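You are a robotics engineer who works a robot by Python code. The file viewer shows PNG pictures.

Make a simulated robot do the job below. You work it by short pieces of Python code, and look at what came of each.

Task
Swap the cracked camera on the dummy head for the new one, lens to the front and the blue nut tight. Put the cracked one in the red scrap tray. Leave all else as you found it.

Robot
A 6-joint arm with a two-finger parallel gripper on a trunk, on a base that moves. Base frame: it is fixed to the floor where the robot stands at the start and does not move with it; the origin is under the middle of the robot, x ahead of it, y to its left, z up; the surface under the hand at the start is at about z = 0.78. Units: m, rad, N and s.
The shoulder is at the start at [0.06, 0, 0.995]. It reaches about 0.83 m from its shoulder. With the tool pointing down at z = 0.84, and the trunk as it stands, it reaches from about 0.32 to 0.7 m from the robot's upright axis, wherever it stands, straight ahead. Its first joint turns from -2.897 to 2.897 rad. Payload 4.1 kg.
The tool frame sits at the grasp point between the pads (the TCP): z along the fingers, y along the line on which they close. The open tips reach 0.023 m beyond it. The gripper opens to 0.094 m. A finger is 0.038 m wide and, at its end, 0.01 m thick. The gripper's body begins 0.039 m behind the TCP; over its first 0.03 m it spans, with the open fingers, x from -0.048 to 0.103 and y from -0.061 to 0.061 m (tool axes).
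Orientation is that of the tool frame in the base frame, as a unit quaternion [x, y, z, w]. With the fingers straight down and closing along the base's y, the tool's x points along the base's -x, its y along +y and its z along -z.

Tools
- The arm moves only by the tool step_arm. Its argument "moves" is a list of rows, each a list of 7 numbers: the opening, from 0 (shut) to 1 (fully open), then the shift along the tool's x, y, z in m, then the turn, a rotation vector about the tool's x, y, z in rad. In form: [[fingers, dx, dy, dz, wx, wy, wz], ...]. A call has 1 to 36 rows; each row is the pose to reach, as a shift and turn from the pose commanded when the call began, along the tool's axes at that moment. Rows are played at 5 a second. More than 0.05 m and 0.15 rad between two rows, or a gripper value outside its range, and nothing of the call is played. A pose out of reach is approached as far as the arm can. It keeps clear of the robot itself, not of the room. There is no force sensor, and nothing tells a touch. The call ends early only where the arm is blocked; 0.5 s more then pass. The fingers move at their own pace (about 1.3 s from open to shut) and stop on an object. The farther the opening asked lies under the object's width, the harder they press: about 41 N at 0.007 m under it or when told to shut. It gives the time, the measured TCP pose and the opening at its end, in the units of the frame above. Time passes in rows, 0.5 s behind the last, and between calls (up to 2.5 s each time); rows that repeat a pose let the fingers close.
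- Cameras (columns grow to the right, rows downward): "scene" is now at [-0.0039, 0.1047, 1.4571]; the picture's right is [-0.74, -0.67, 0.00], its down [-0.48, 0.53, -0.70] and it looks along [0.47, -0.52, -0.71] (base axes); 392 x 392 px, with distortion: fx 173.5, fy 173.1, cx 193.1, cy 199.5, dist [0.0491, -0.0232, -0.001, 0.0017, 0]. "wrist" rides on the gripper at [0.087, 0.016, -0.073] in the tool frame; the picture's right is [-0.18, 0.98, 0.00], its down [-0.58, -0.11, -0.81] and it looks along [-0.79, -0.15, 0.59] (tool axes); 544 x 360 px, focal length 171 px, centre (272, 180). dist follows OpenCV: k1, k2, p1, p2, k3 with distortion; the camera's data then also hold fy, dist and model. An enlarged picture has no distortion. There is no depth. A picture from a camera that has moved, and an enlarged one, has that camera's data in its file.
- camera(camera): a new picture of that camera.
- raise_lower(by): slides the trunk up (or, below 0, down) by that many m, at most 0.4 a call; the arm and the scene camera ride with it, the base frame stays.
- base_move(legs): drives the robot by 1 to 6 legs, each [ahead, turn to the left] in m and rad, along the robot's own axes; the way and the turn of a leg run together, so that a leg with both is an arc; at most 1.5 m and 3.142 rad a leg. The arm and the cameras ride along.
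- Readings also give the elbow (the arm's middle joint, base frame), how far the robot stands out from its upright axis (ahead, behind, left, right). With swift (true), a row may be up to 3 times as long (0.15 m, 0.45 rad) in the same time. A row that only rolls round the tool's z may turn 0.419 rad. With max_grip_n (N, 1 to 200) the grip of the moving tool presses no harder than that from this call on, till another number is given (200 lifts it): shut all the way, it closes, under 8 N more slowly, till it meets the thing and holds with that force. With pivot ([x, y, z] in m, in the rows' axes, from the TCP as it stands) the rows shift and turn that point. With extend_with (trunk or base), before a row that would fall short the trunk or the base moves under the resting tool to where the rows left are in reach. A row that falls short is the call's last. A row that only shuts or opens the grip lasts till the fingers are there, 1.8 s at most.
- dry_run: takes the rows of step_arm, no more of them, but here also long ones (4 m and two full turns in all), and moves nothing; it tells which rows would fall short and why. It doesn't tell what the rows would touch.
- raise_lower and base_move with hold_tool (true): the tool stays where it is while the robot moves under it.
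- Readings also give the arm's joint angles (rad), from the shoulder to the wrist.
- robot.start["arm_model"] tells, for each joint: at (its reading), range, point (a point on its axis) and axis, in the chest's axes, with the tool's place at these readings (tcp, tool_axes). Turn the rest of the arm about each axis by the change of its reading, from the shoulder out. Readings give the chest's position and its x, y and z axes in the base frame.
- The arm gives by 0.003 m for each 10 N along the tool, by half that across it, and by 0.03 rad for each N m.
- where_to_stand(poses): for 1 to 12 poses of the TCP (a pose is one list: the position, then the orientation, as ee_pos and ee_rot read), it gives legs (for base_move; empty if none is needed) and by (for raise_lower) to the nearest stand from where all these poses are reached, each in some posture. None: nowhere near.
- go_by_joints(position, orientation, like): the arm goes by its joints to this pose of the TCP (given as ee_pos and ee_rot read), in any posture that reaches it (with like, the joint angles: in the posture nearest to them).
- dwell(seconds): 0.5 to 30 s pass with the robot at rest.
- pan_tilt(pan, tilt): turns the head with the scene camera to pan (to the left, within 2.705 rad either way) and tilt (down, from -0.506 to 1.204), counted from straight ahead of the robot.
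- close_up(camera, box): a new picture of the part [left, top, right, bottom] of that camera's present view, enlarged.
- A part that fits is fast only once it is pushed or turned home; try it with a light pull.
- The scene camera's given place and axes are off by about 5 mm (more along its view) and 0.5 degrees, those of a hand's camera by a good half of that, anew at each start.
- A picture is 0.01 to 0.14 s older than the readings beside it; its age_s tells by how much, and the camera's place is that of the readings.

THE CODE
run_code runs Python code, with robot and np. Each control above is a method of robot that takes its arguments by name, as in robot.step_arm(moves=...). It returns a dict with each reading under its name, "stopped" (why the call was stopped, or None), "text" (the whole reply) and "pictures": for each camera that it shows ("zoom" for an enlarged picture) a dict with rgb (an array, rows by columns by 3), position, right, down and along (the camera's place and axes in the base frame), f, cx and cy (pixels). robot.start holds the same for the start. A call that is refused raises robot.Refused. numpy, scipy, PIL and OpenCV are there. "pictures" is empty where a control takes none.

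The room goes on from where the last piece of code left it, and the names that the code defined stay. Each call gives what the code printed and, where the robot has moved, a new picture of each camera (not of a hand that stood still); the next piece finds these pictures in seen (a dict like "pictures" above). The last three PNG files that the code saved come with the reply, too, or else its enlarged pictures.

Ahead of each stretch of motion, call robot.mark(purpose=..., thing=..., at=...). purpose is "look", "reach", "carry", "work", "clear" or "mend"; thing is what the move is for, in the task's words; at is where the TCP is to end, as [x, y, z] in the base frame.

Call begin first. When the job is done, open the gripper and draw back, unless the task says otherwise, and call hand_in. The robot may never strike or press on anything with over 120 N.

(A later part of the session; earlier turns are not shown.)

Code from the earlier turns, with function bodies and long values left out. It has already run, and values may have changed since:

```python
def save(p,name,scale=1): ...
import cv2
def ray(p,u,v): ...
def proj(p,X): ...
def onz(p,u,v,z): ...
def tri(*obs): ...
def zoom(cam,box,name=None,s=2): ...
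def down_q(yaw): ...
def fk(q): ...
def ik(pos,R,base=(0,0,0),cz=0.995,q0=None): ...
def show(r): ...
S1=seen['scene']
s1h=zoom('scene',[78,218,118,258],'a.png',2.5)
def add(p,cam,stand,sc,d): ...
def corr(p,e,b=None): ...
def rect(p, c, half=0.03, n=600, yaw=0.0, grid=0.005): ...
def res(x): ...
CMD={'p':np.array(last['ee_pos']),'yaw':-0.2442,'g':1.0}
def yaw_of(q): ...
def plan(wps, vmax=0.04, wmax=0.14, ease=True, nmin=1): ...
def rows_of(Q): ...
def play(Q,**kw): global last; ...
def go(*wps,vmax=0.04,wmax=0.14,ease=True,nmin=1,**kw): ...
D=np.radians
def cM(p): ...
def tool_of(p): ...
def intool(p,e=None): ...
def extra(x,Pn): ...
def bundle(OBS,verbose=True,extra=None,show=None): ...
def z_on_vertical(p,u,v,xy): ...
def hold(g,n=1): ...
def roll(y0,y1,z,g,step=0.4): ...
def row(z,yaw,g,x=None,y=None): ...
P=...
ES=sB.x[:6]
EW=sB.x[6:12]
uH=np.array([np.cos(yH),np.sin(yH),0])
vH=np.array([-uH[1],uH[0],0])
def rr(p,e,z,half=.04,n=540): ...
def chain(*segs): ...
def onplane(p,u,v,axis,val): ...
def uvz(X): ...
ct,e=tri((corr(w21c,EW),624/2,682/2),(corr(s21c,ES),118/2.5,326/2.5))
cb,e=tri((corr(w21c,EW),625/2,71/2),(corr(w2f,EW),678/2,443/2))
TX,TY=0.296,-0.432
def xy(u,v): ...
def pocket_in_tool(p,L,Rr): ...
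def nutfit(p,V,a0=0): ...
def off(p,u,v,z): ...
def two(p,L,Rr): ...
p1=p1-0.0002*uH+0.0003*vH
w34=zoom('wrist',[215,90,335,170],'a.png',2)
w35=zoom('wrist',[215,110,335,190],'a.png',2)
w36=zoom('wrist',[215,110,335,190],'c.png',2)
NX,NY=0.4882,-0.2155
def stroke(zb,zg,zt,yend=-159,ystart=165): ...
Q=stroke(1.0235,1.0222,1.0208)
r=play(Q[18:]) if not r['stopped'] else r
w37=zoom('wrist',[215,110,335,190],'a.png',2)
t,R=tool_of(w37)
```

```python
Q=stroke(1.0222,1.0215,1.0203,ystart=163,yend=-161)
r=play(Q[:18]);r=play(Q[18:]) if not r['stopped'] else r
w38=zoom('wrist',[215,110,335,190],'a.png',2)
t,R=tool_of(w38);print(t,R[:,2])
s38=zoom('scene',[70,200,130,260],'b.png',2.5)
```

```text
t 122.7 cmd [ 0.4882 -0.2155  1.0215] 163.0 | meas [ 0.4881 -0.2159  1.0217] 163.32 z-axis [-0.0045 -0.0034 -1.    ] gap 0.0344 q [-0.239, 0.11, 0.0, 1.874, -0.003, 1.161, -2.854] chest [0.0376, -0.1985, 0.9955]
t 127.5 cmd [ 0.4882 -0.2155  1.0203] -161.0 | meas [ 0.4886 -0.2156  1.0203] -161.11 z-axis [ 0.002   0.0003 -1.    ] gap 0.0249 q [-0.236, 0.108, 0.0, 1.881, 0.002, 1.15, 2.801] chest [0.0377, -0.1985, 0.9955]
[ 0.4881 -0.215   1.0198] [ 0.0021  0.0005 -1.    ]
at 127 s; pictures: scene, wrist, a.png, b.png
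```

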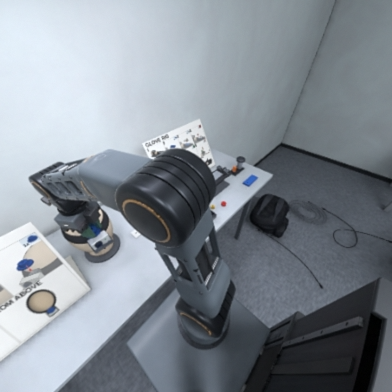

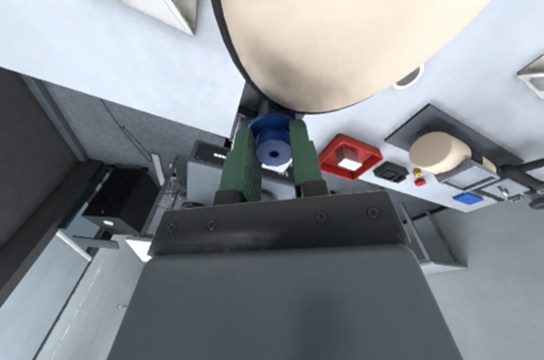

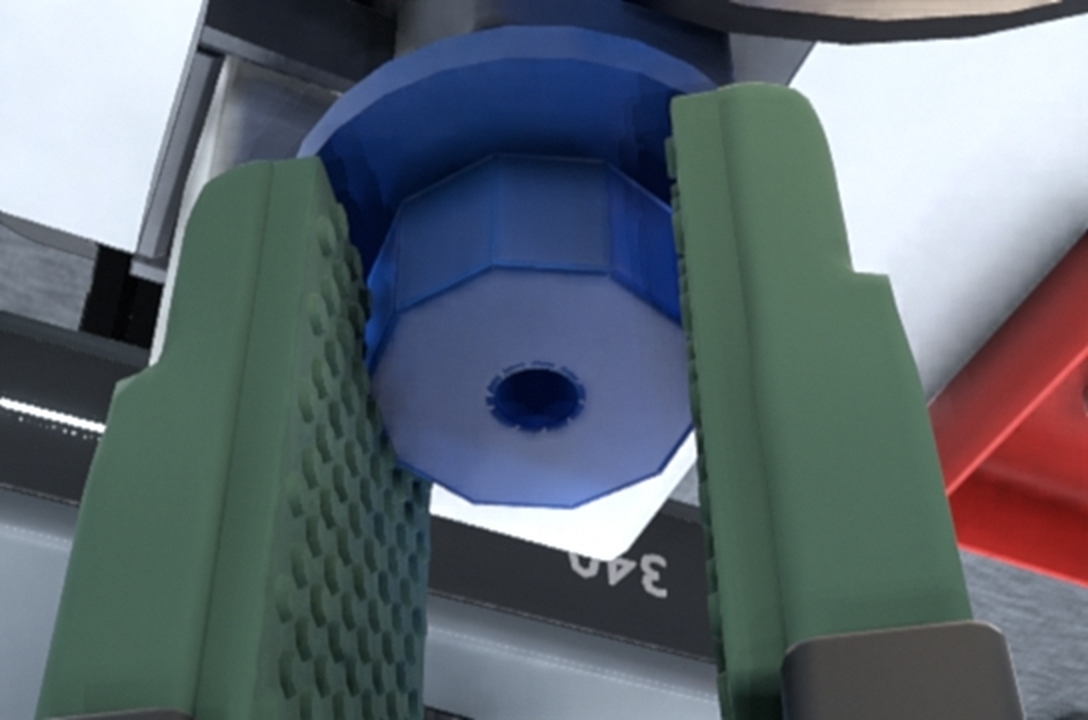

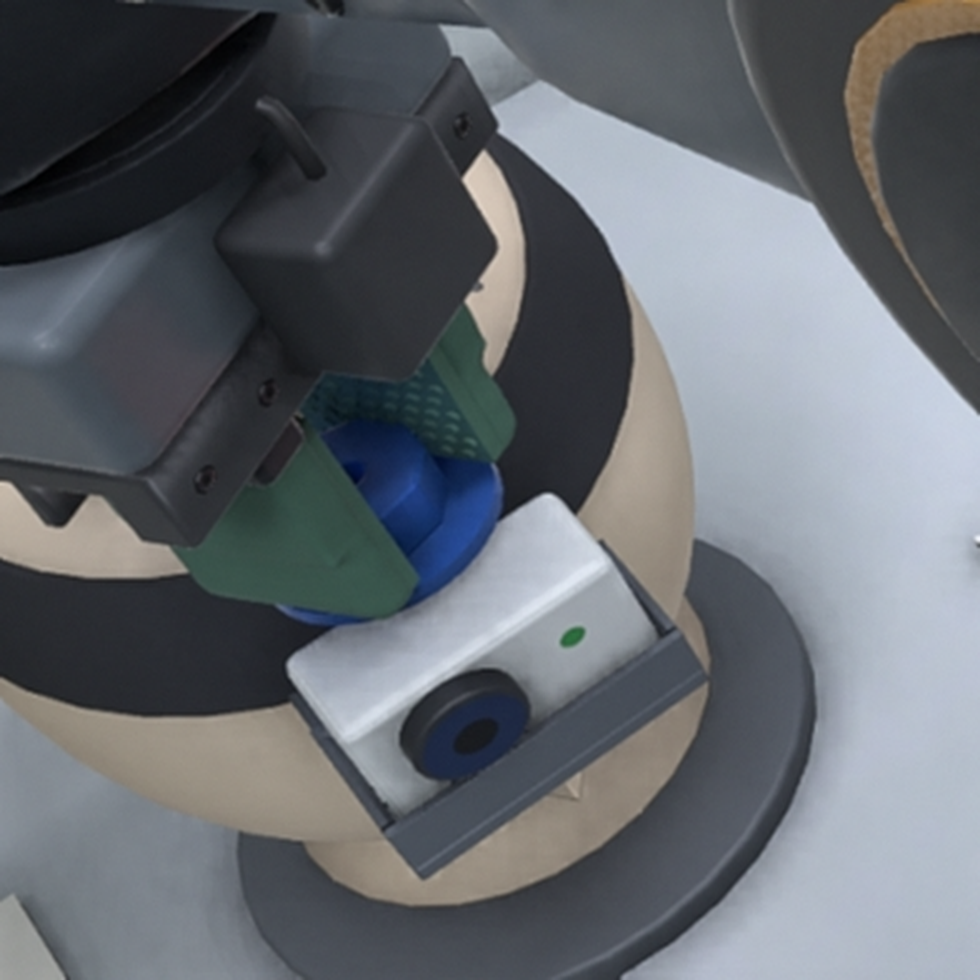

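```python
Q=stroke(1.0215,1.0206,1.0196,ystart=166,yend=-159)
r=play(Q[:18]);r=play(Q[18:]) if not r['stopped'] else r
w39=zoom('wrist',[215,110,335,190],'a.png',2)
t,R=tool_of(w39);print(t,R[:,2])
s39=zoom('scene',[70,200,130,260],'b.png',2.5)
```

```text
t 131.5 cmd [ 0.4882 -0.2155  1.0206] 166.0 | meas [ 0.4886 -0.2169  1.0202] 166.22 z-axis [-0.002   0.0002 -1.    ] gap 0.0338 q [-0.236, 0.11, 0.0, 1.88, 0.0, 1.152, -2.908] chest [0.0376, -0.1986, 0.9955]
t 136.8 cmd [ 0.4882 -0.2155  1.0196] -159.0 | meas [ 0.4889 -0.2169  1.0182] -159.02 z-axis [-0.002  -0.0004 -1.    ] gap 0.0264 q [-0.236, 0.112, 0.0, 1.881, 0.0, 1.152, 2.77] chest [0.0377, -0.1985, 0.9955]
[ 0.488  -0.215   1.0181] [-0.0027  0.0013 -1.    ]
at 137 s; pictures: scene, wrist, a.png, b.png
```

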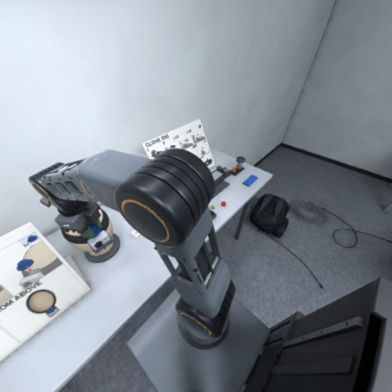

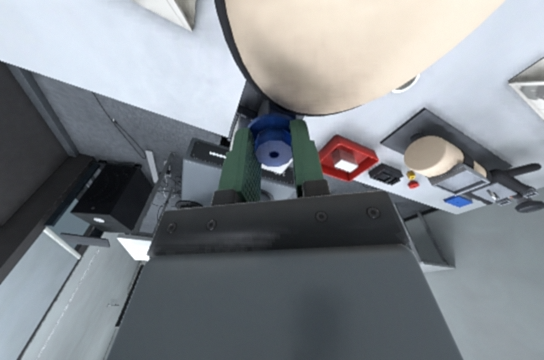

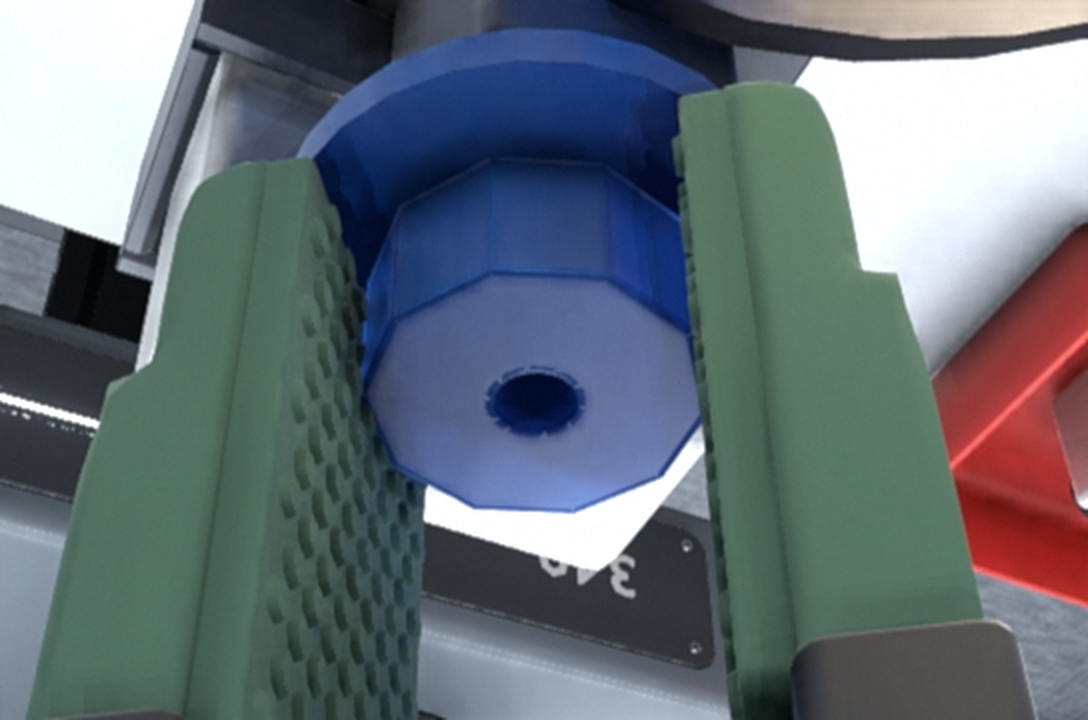

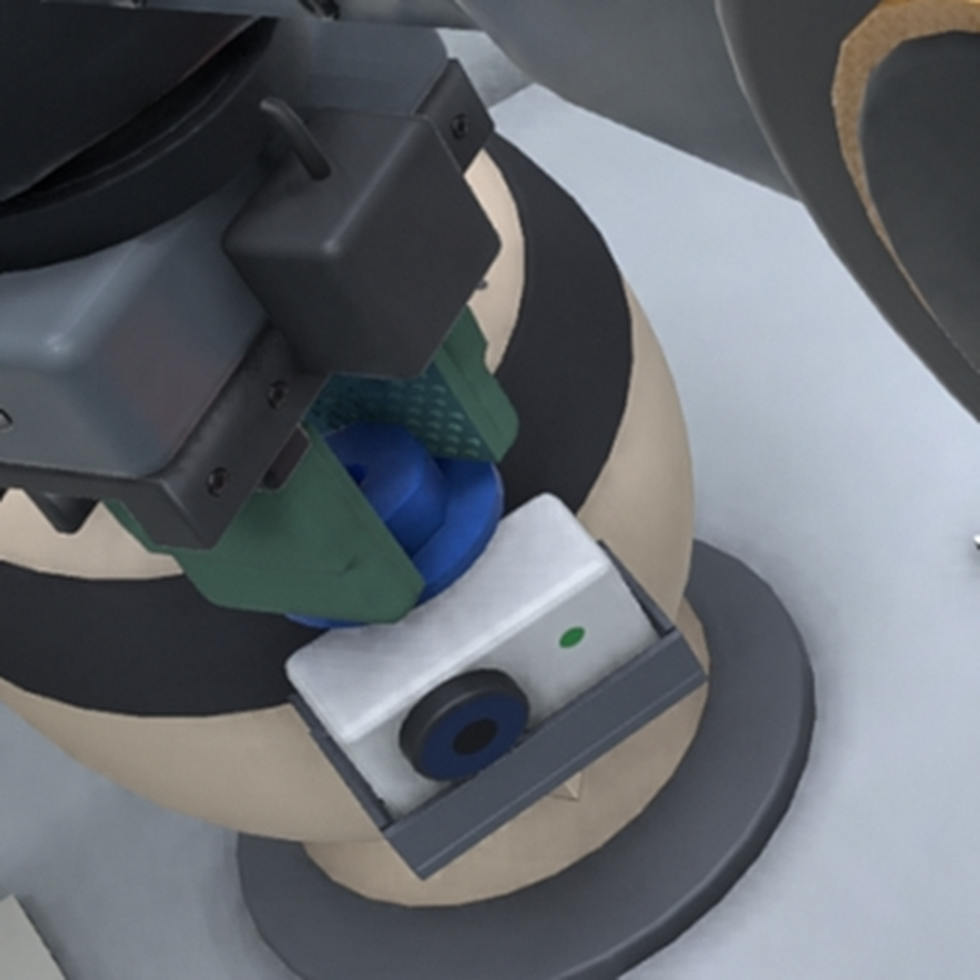

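```python
Q=stroke(1.0212,1.0202,1.0195,ystart=97,yend=-45);print(len(Q))
r=play(Q)
w40=zoom('wrist',[215,110,335,190],'a.png',2)
t,R=tool_of(w40);print(t,R[:,2])
s40=zoom('scene',[70,200,130,260],'b.png',2.5)
```

```text
26
t 143.0 cmd [ 0.4882 -0.2155  1.0195] -45.0 | meas [ 0.4889 -0.2167  1.0215] -44.92 z-axis [ 0.0055 -0.0023 -1.    ] gap 0.0259 q [-0.237, 0.108, 0.0, 1.878, -0.003, 1.154, 0.778] chest [0.0377, -0.1985, 0.9955]
[ 0.4885 -0.2162  1.021 ] [ 0.0011 -0.0028 -1.    ]
at 143 s; pictures: scene, wrist, a.png, b.png
```

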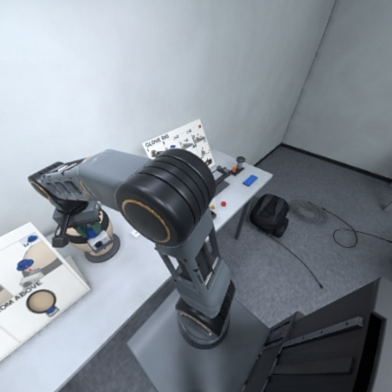

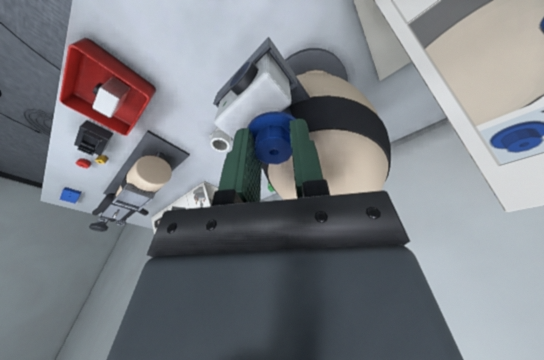

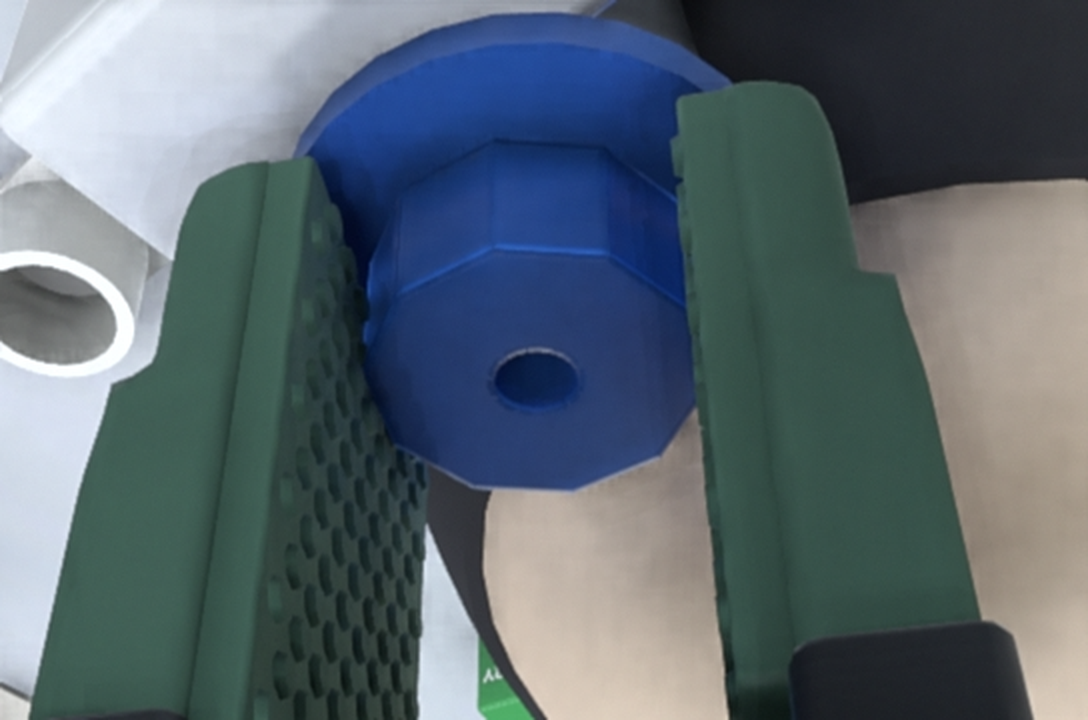

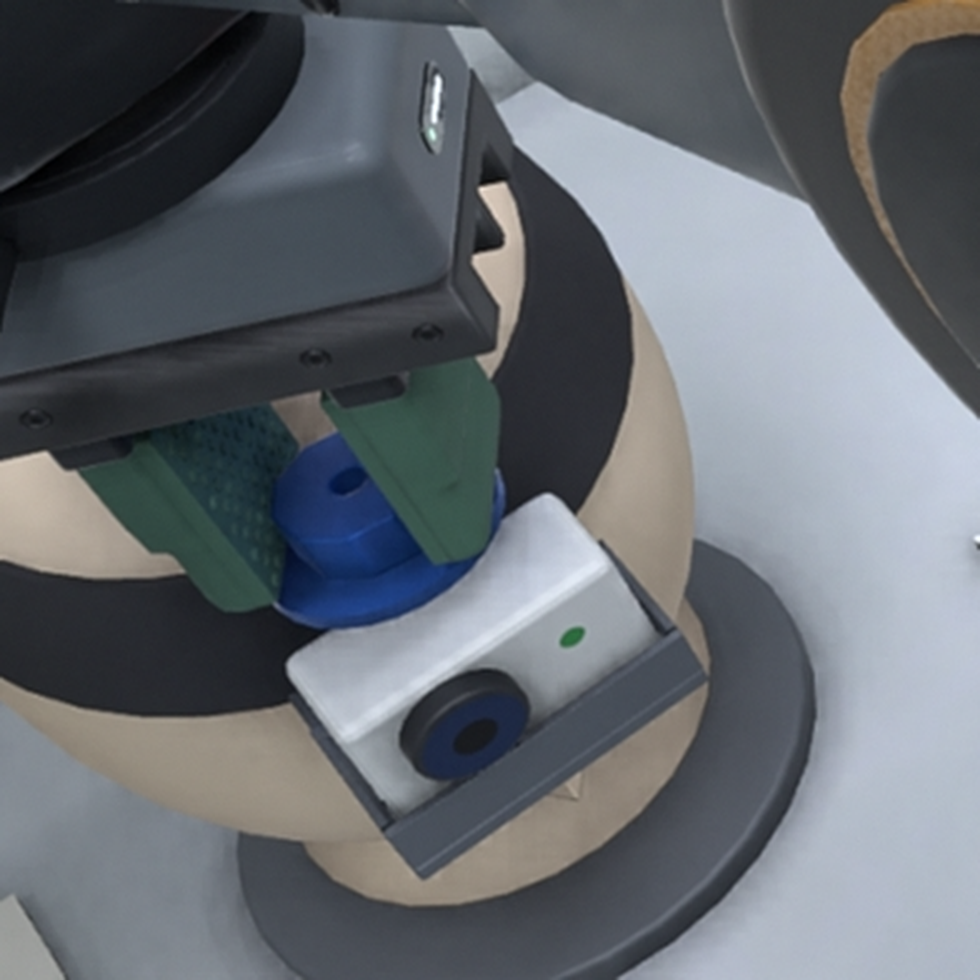

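```python
r=play(roll(D(-45),D(-60),1.0195,0,0.1))
w41=zoom('wrist',[215,110,335,190],'a.png',2)
t,R=tool_of(w41);print(t,R[:,2],np.degrees(np.arctan2(-R[1,0],-R[0,0])))
s41=zoom('scene',[70,200,130,260],'b.png',2.5)
```

```text
t 144.0 cmd [ 0.4882 -0.2155  1.0195] -60.0 | meas [ 0.4889 -0.2168  1.0214] -59.59 z-axis [ 0.0007 -0.0027 -1.    ] gap 0.0259 q [-0.237, 0.11, 0.0, 1.876, -0.003, 1.155, 1.037] chest [0.0374, -0.1986, 0.9955]
[ 0.4887 -0.2151  1.0199] [-0.0002 -0.0022 -1.    ] -59.67212755603268
at 144 s; pictures: scene, wrist, a.png, b.png
```

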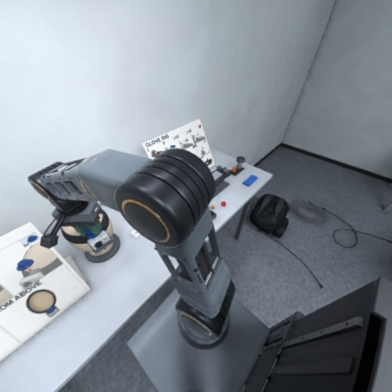

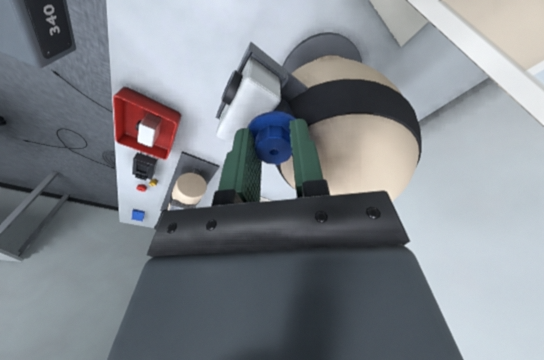

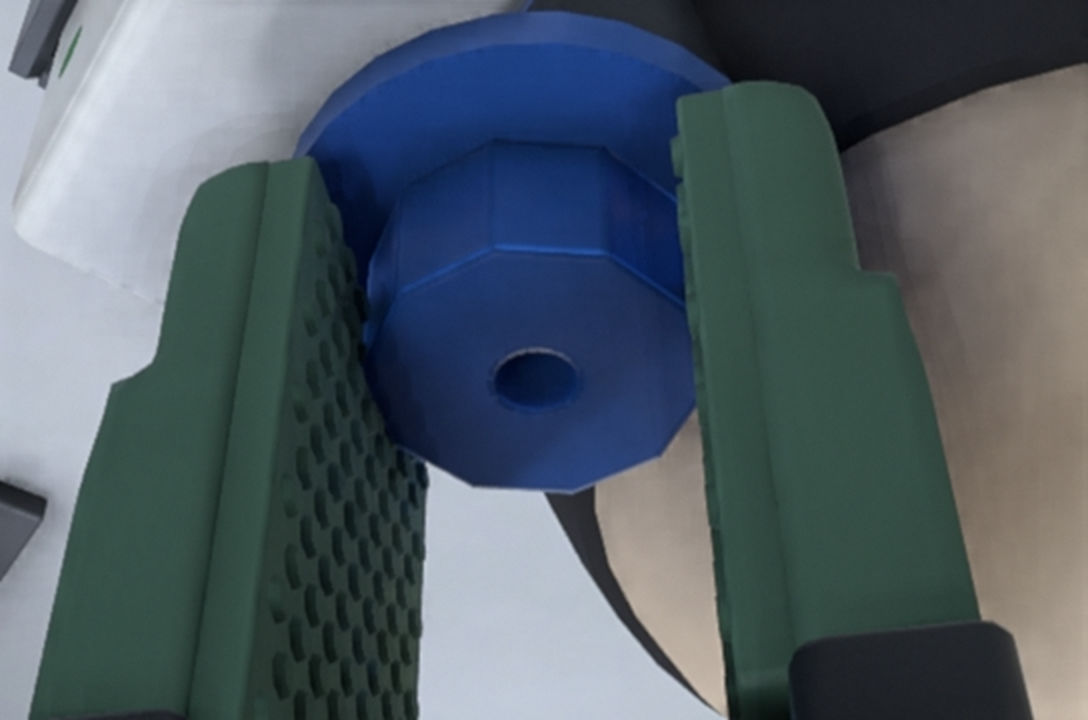

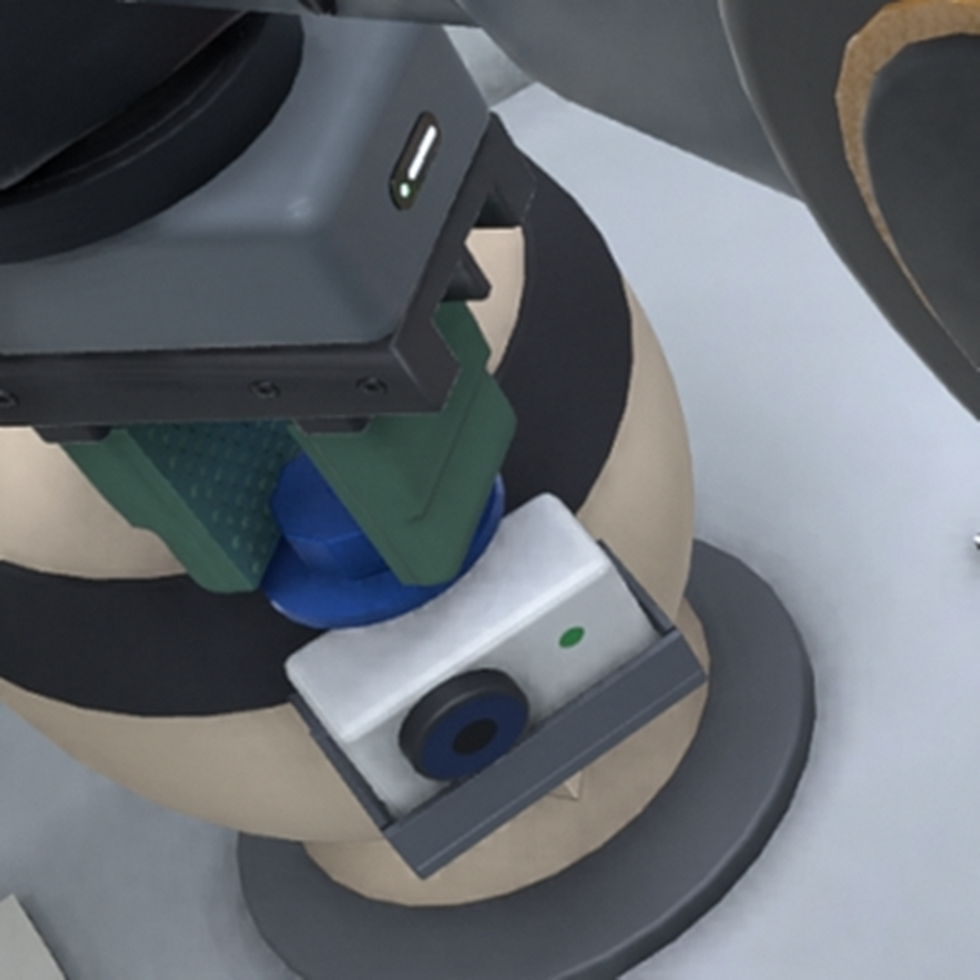

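```python
r=play(roll(D(-60),D(-78),1.0195,0,0.1))
w42=zoom('wrist',[215,110,335,190],'a.png',2)
t,R=tool_of(w42);print(t,R[:,2],np.degrees(np.arctan2(-R[1,0],-R[0,0])))
s42=zoom('scene',[70,200,130,260],'b.png',2.5)
```

```text
t 145.2 cmd [ 0.4882 -0.2155  1.0195] -78.0 | meas [ 0.4889 -0.2168  1.0214] -77.09 z-axis [-0.0009 -0.0044 -1.    ] gap 0.0259 q [-0.237, 0.112, 0.0, 1.874, -0.003, 1.157, 1.339] chest [0.0375, -0.1986, 0.9955]
[ 0.4882 -0.2167  1.0199] [-0.0019 -0.0029 -1.    ] -77.05440116557193
at 145 s; pictures: scene, wrist, a.png, b.png
```

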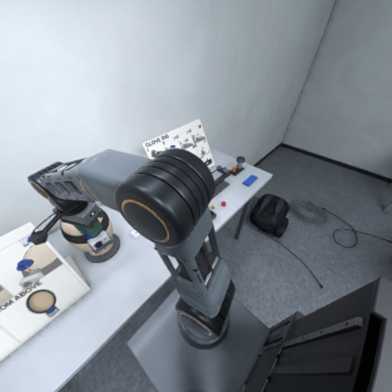

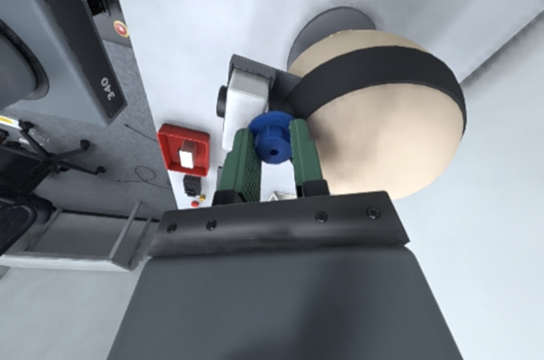

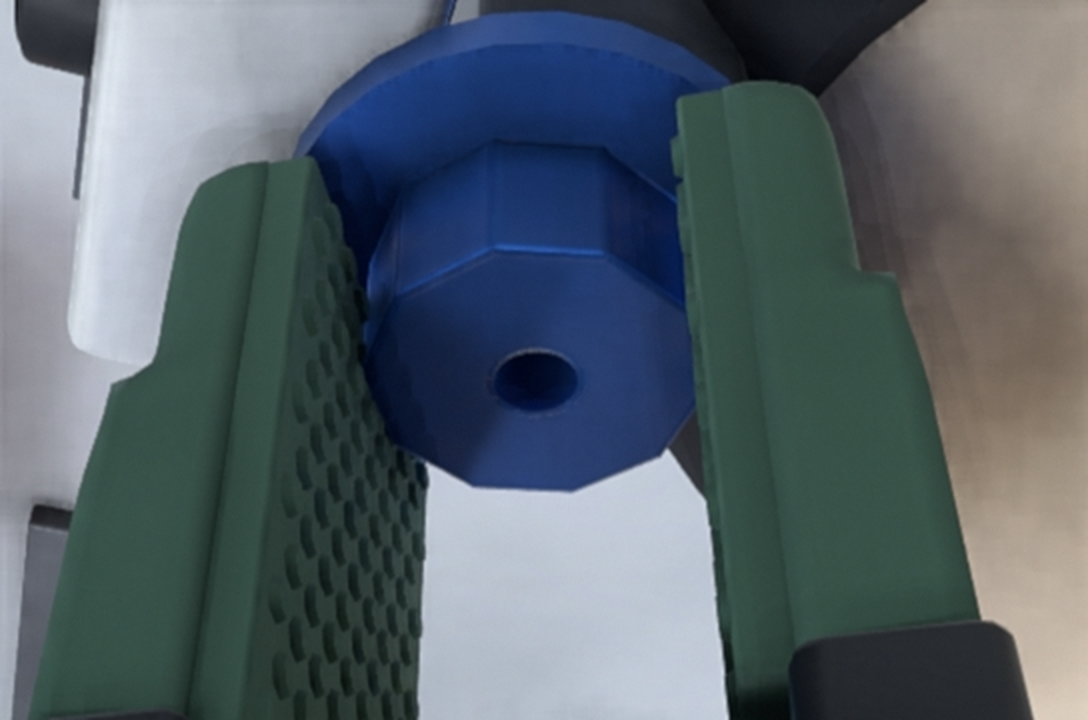

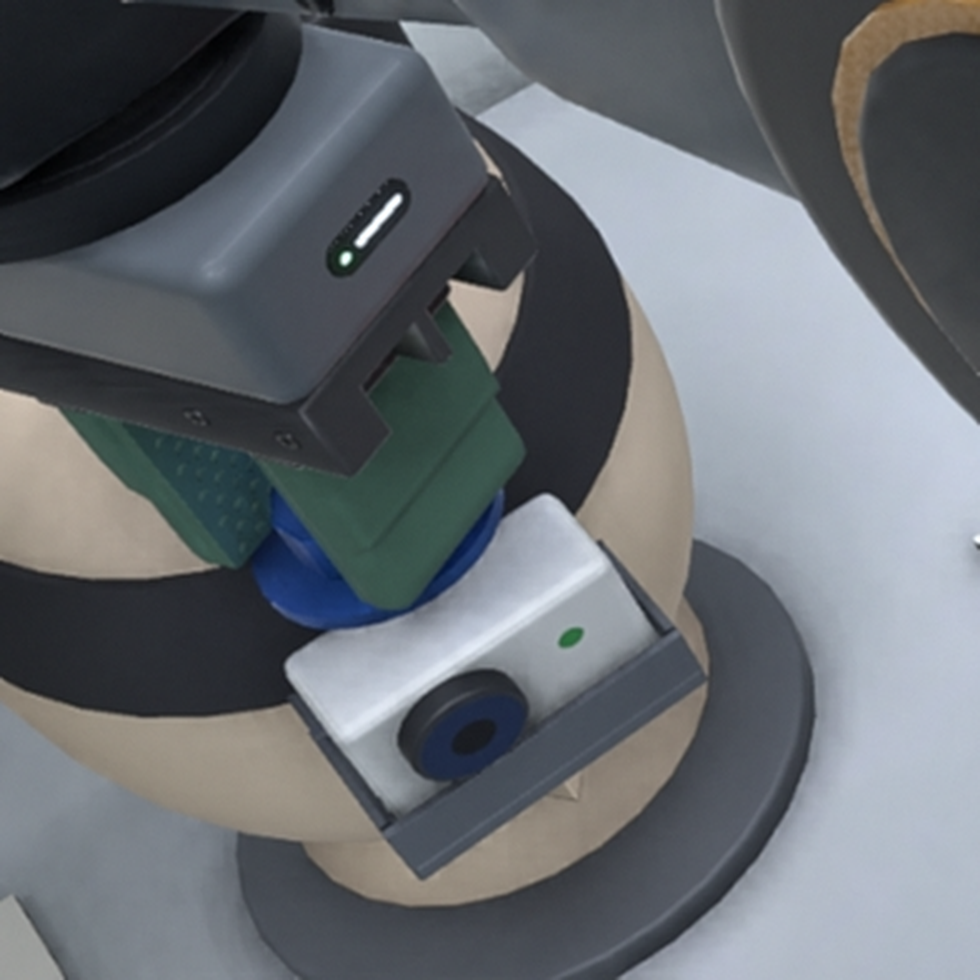

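```python
r=play(roll(D(-78),D(-90),1.0195,0,0.08))
w43=zoom('wrist',[215,110,335,190],'a.png',2)
t,R=tool_of(w43);print(t,R[:,2],np.degrees(np.arctan2(-R[1,0],-R[0,0])))
s43=zoom('scene',[70,200,130,260],'b.png',2.5)
```

```text
t 146.2 cmd [ 0.4882 -0.2155  1.0195] -90.0 | meas [ 0.4889 -0.2168  1.0214] -88.87 z-axis [-0.0028 -0.0029 -1.    ] gap 0.0259 q [-0.237, 0.112, 0.0, 1.874, -0.003, 1.159, 1.545] chest [0.0375, -0.1986, 0.9955]
[ 0.4889 -0.2155  1.0204] [-0.0047 -0.0036 -1.    ] -88.71813811678506
at 146 s; pictures: scene, wrist, a.png, b.png
```

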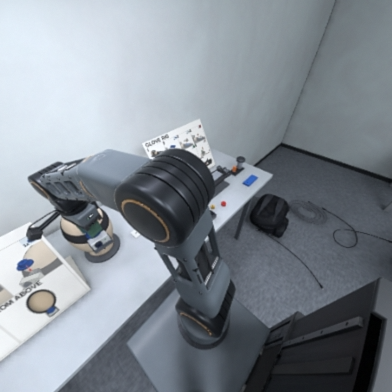

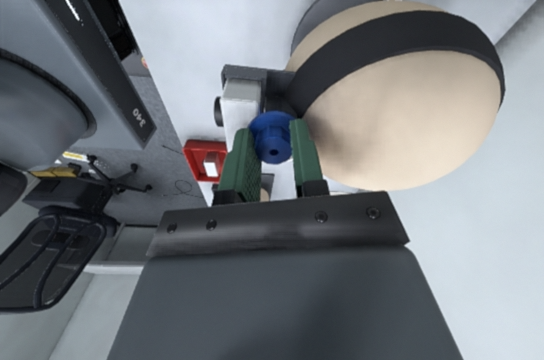

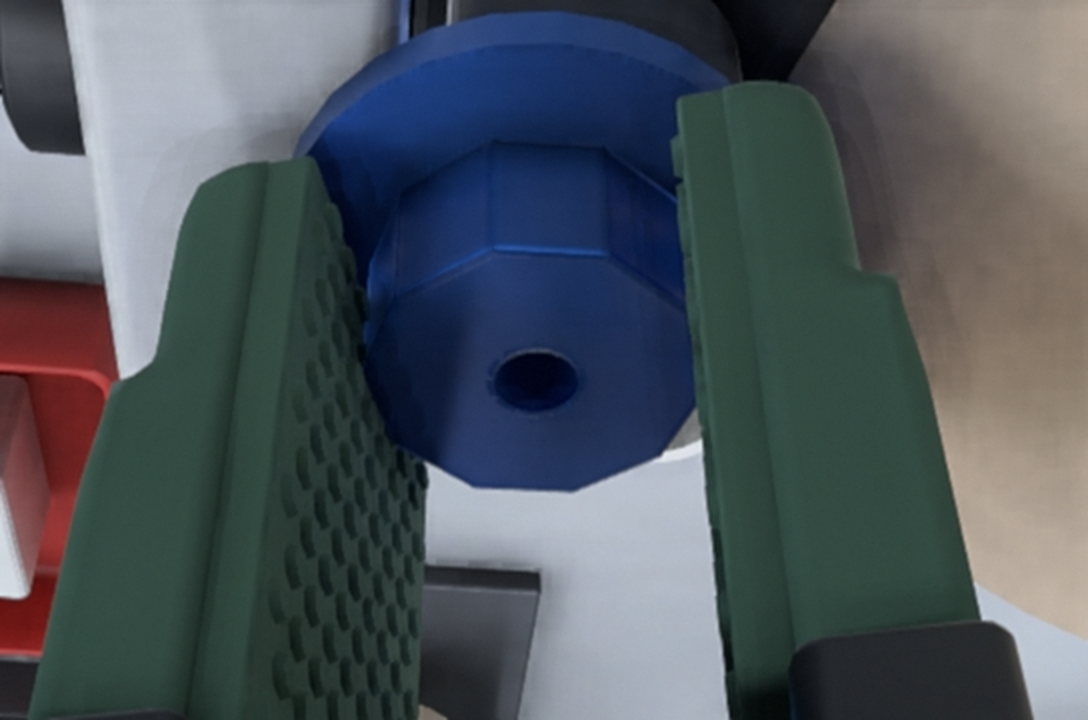

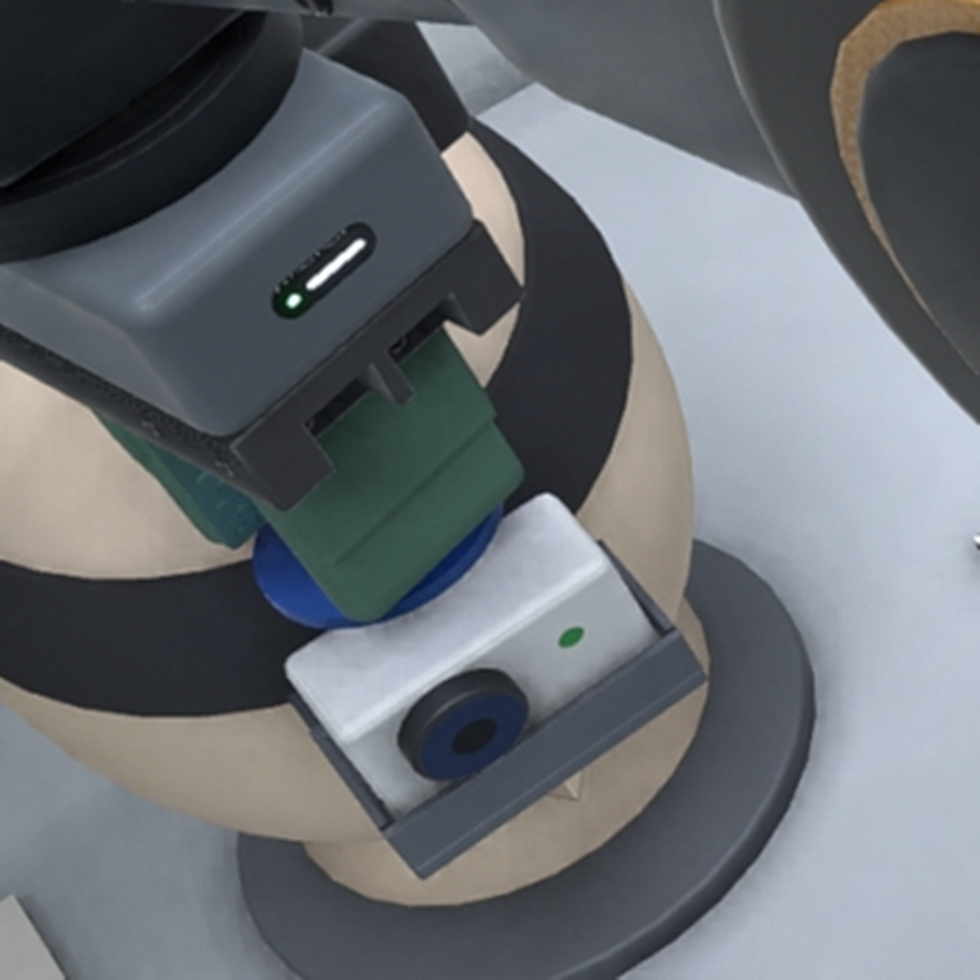

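```python
r=play(roll(D(-90),D(-105),1.0195,0,0.08))
w44=zoom('wrist',[215,110,335,190],'a.png',2)
t,R=tool_of(w44);print(t,R[:,2],np.degrees(np.arctan2(-R[1,0],-R[0,0])))
s44=zoom('scene',[70,200,130,260],'b.png',2.5)
```

```text
t 147.5 cmd [ 0.4882 -0.2155  1.0195] -105.0 | meas [ 0.4888 -0.2169  1.0212] -104.06 z-axis [-0.0003 -0.0028 -1.    ] gap 0.027 q [-0.237, 0.11, 0.0, 1.878, -0.002, 1.155, 1.81] chest [0.0377, -0.1985, 0.9956]
[ 0.4896 -0.2162  1.0213] [-0.0014 -0.0022 -1.    ] -104.07607807771778
at 148 s; pictures: scene, wrist, a.png, b.png
```

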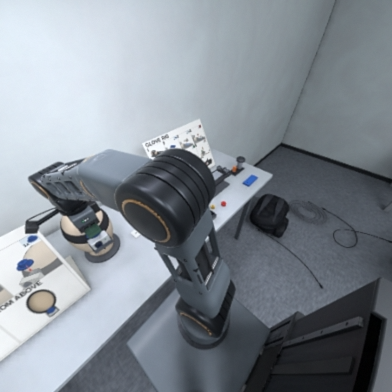

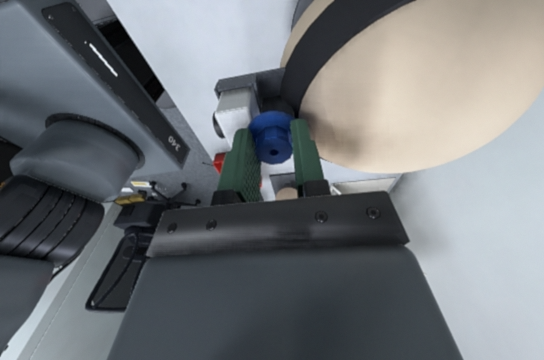

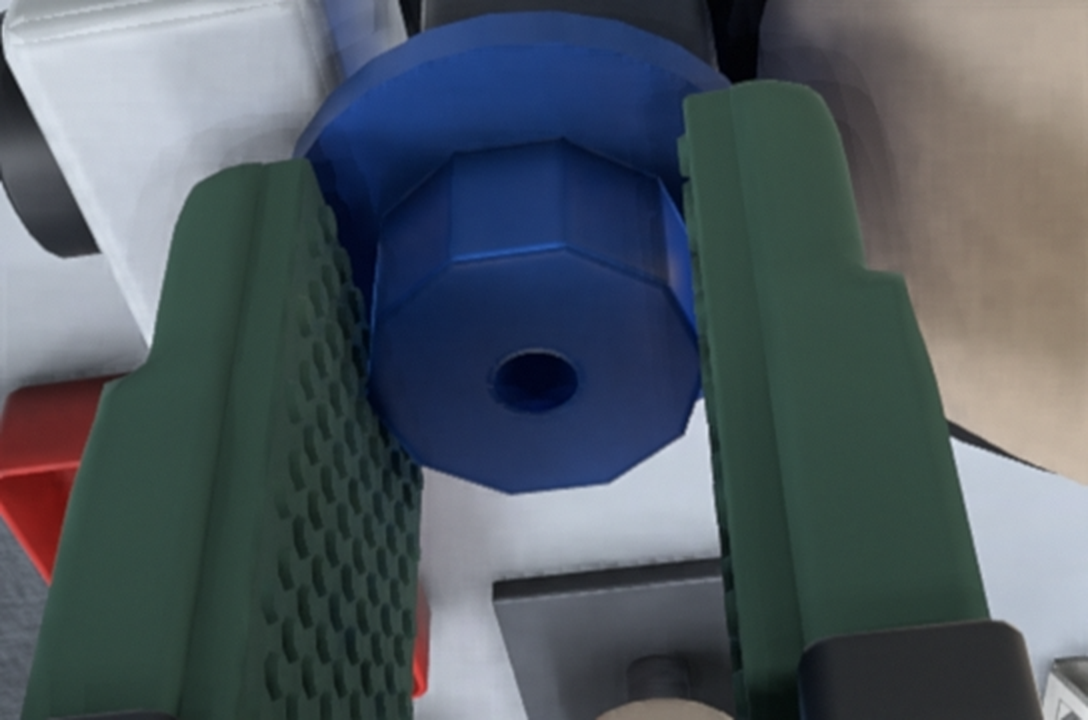

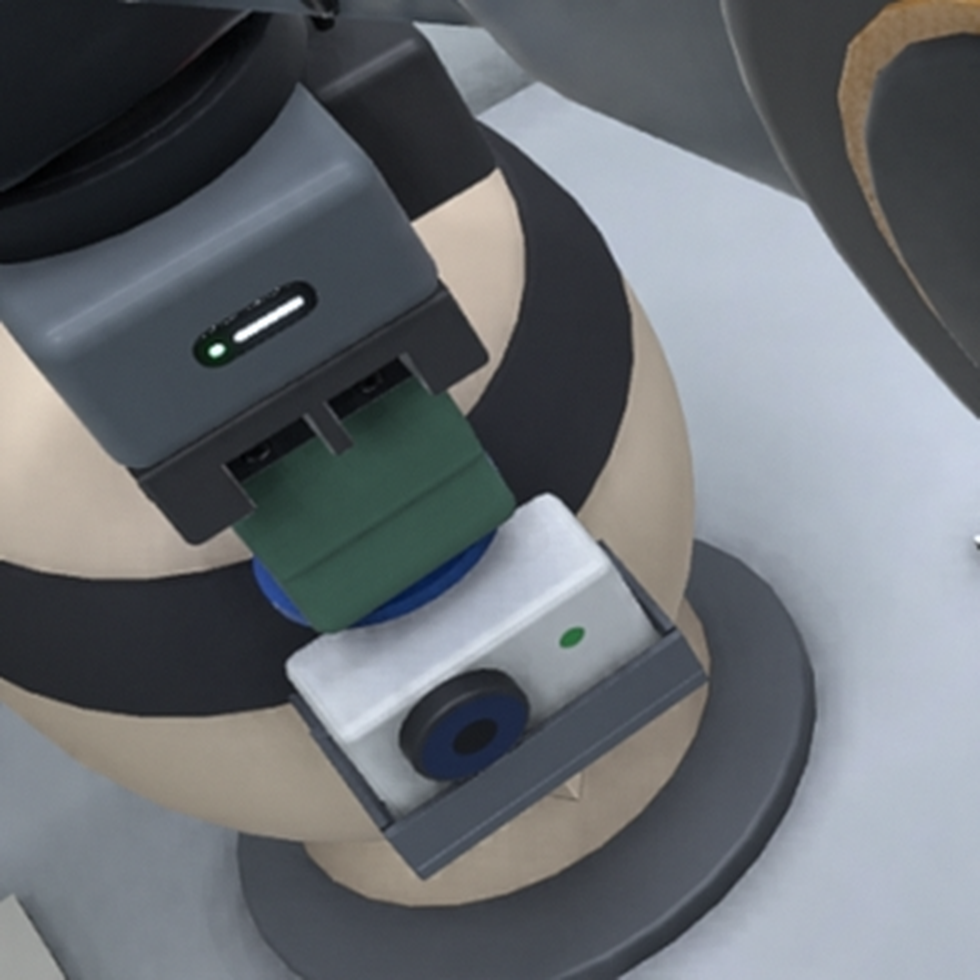

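```python
robot.mark(purpose='clear',thing='blue nut',at=[0.40,-0.29,1.14])
r=play(hold(0.035))
w45=zoom('wrist',[215,110,335,190])
Q=plan([(NX,NY,1.05,CMD['yaw'],0.038),(0.465,-0.235,1.10,CMD['yaw'],0.07),(0.40,-0.29,1.14,CMD['yaw'],0.0943)],vmax=0.025)
r=play(Q)
s45=zoom('scene',[70,200,130,260],'a.png',2.5)
Wf=robot.camera(camera='wrist')['pictures']['wrist'];Sf=robot.camera(camera='scene')['pictures']['scene']
print(proj(corr(Wf,EW),[TX,TY,0.8]),proj(corr(Wf,EW),P['nut']))
save(np.hstack([rect(corr(s45,ES),P['nut'],.025,500),rect(corr(s1h,ES),P['nut'],.025,500)]),'b.png')
save(w45,'c.png',2)
```

```text
t 148.7 cmd [ 0.4882 -0.2155  1.0195] -105.0 | meas [ 0.4887 -0.2171  1.0199] -105.37 z-axis [-0.0004 -0.0028 -1.    ] gap 0.0346 q [-0.236, 0.108, 0.0, 1.883, -0.002, 1.152, 1.827] chest [0.0375, -0.1985, 0.9955]
t 151.0 cmd [ 0.4  -0.29  1.14] -105.0 | meas [ 0.4008 -0.2906  1.1401] -104.95 z-axis [-0.0016 -0.0012 -1.    ] gap 0.0939 q [0.002, -0.194, 0.0, 1.847, -0.002, 1.489, 1.588] chest [0.0376, -0.1985, 0.9955]
[[260.3969 112.6339]] [[349.9924 -97.8202]]
at 151 s; pictures: scene, wrist, a.png, b.png, c.png
```

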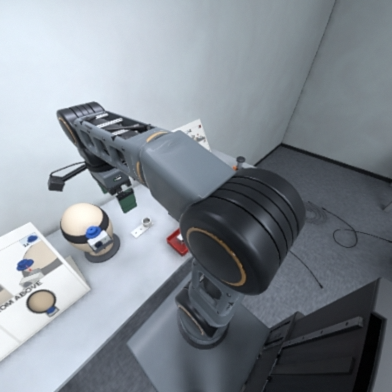

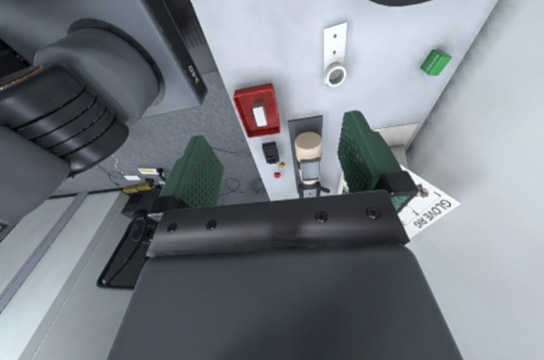

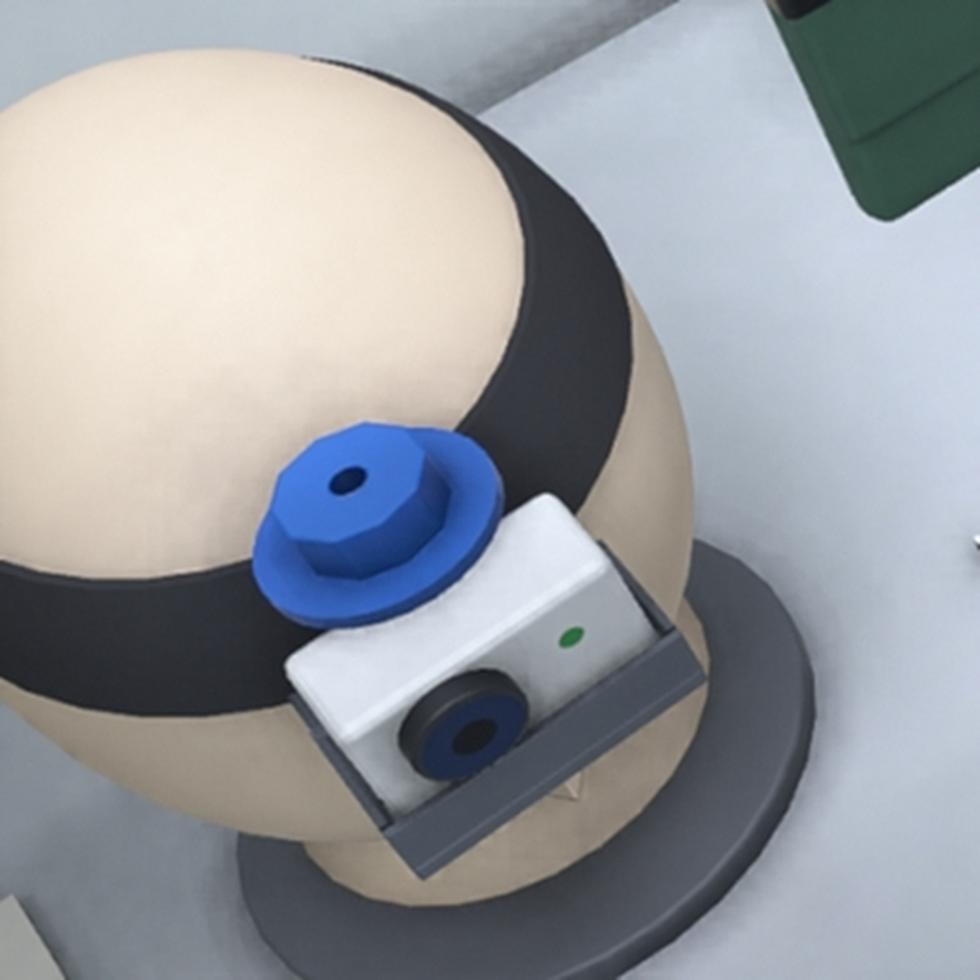

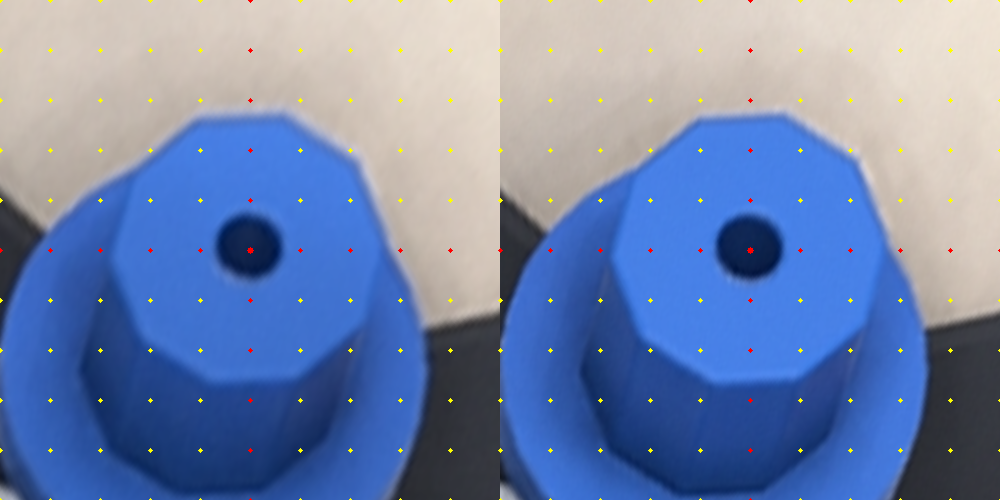

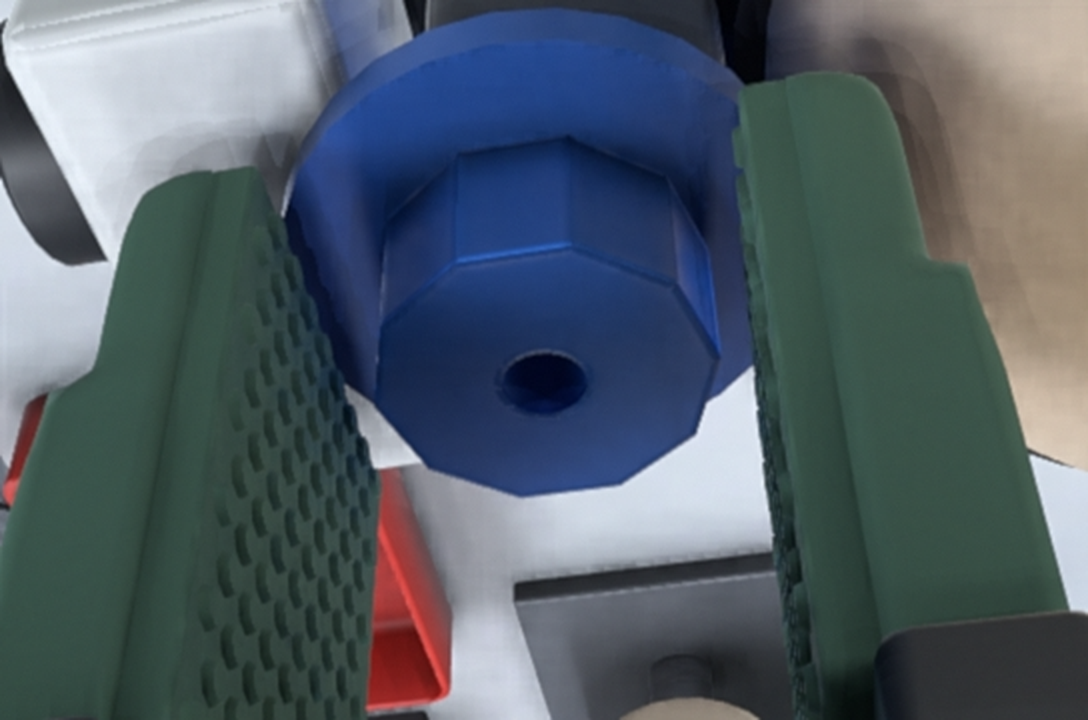

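```python
wf=zoom('wrist',[215,10,485,250])
im=wf['rgb'].copy()
for X in [P[k] for k in ('h1','h2','p1','p2','batBL','batBR','trayFL','trayNL','gb')]+[ct,cb]:
    u,v=proj(corr(wf,EW),X)[0];cv2.circle(im,(int(u),int(v)),3,(255,255,0),1)
save(im,'a.png',2)
zoom('wrist',[225,75,305,185],'b.png',2)
save(np.hstack([S1['rgb'],Sf['rgb']]),'c.png',1.6)
```

```text
at 151 s; pictures: a.png, b.png, c.png
```

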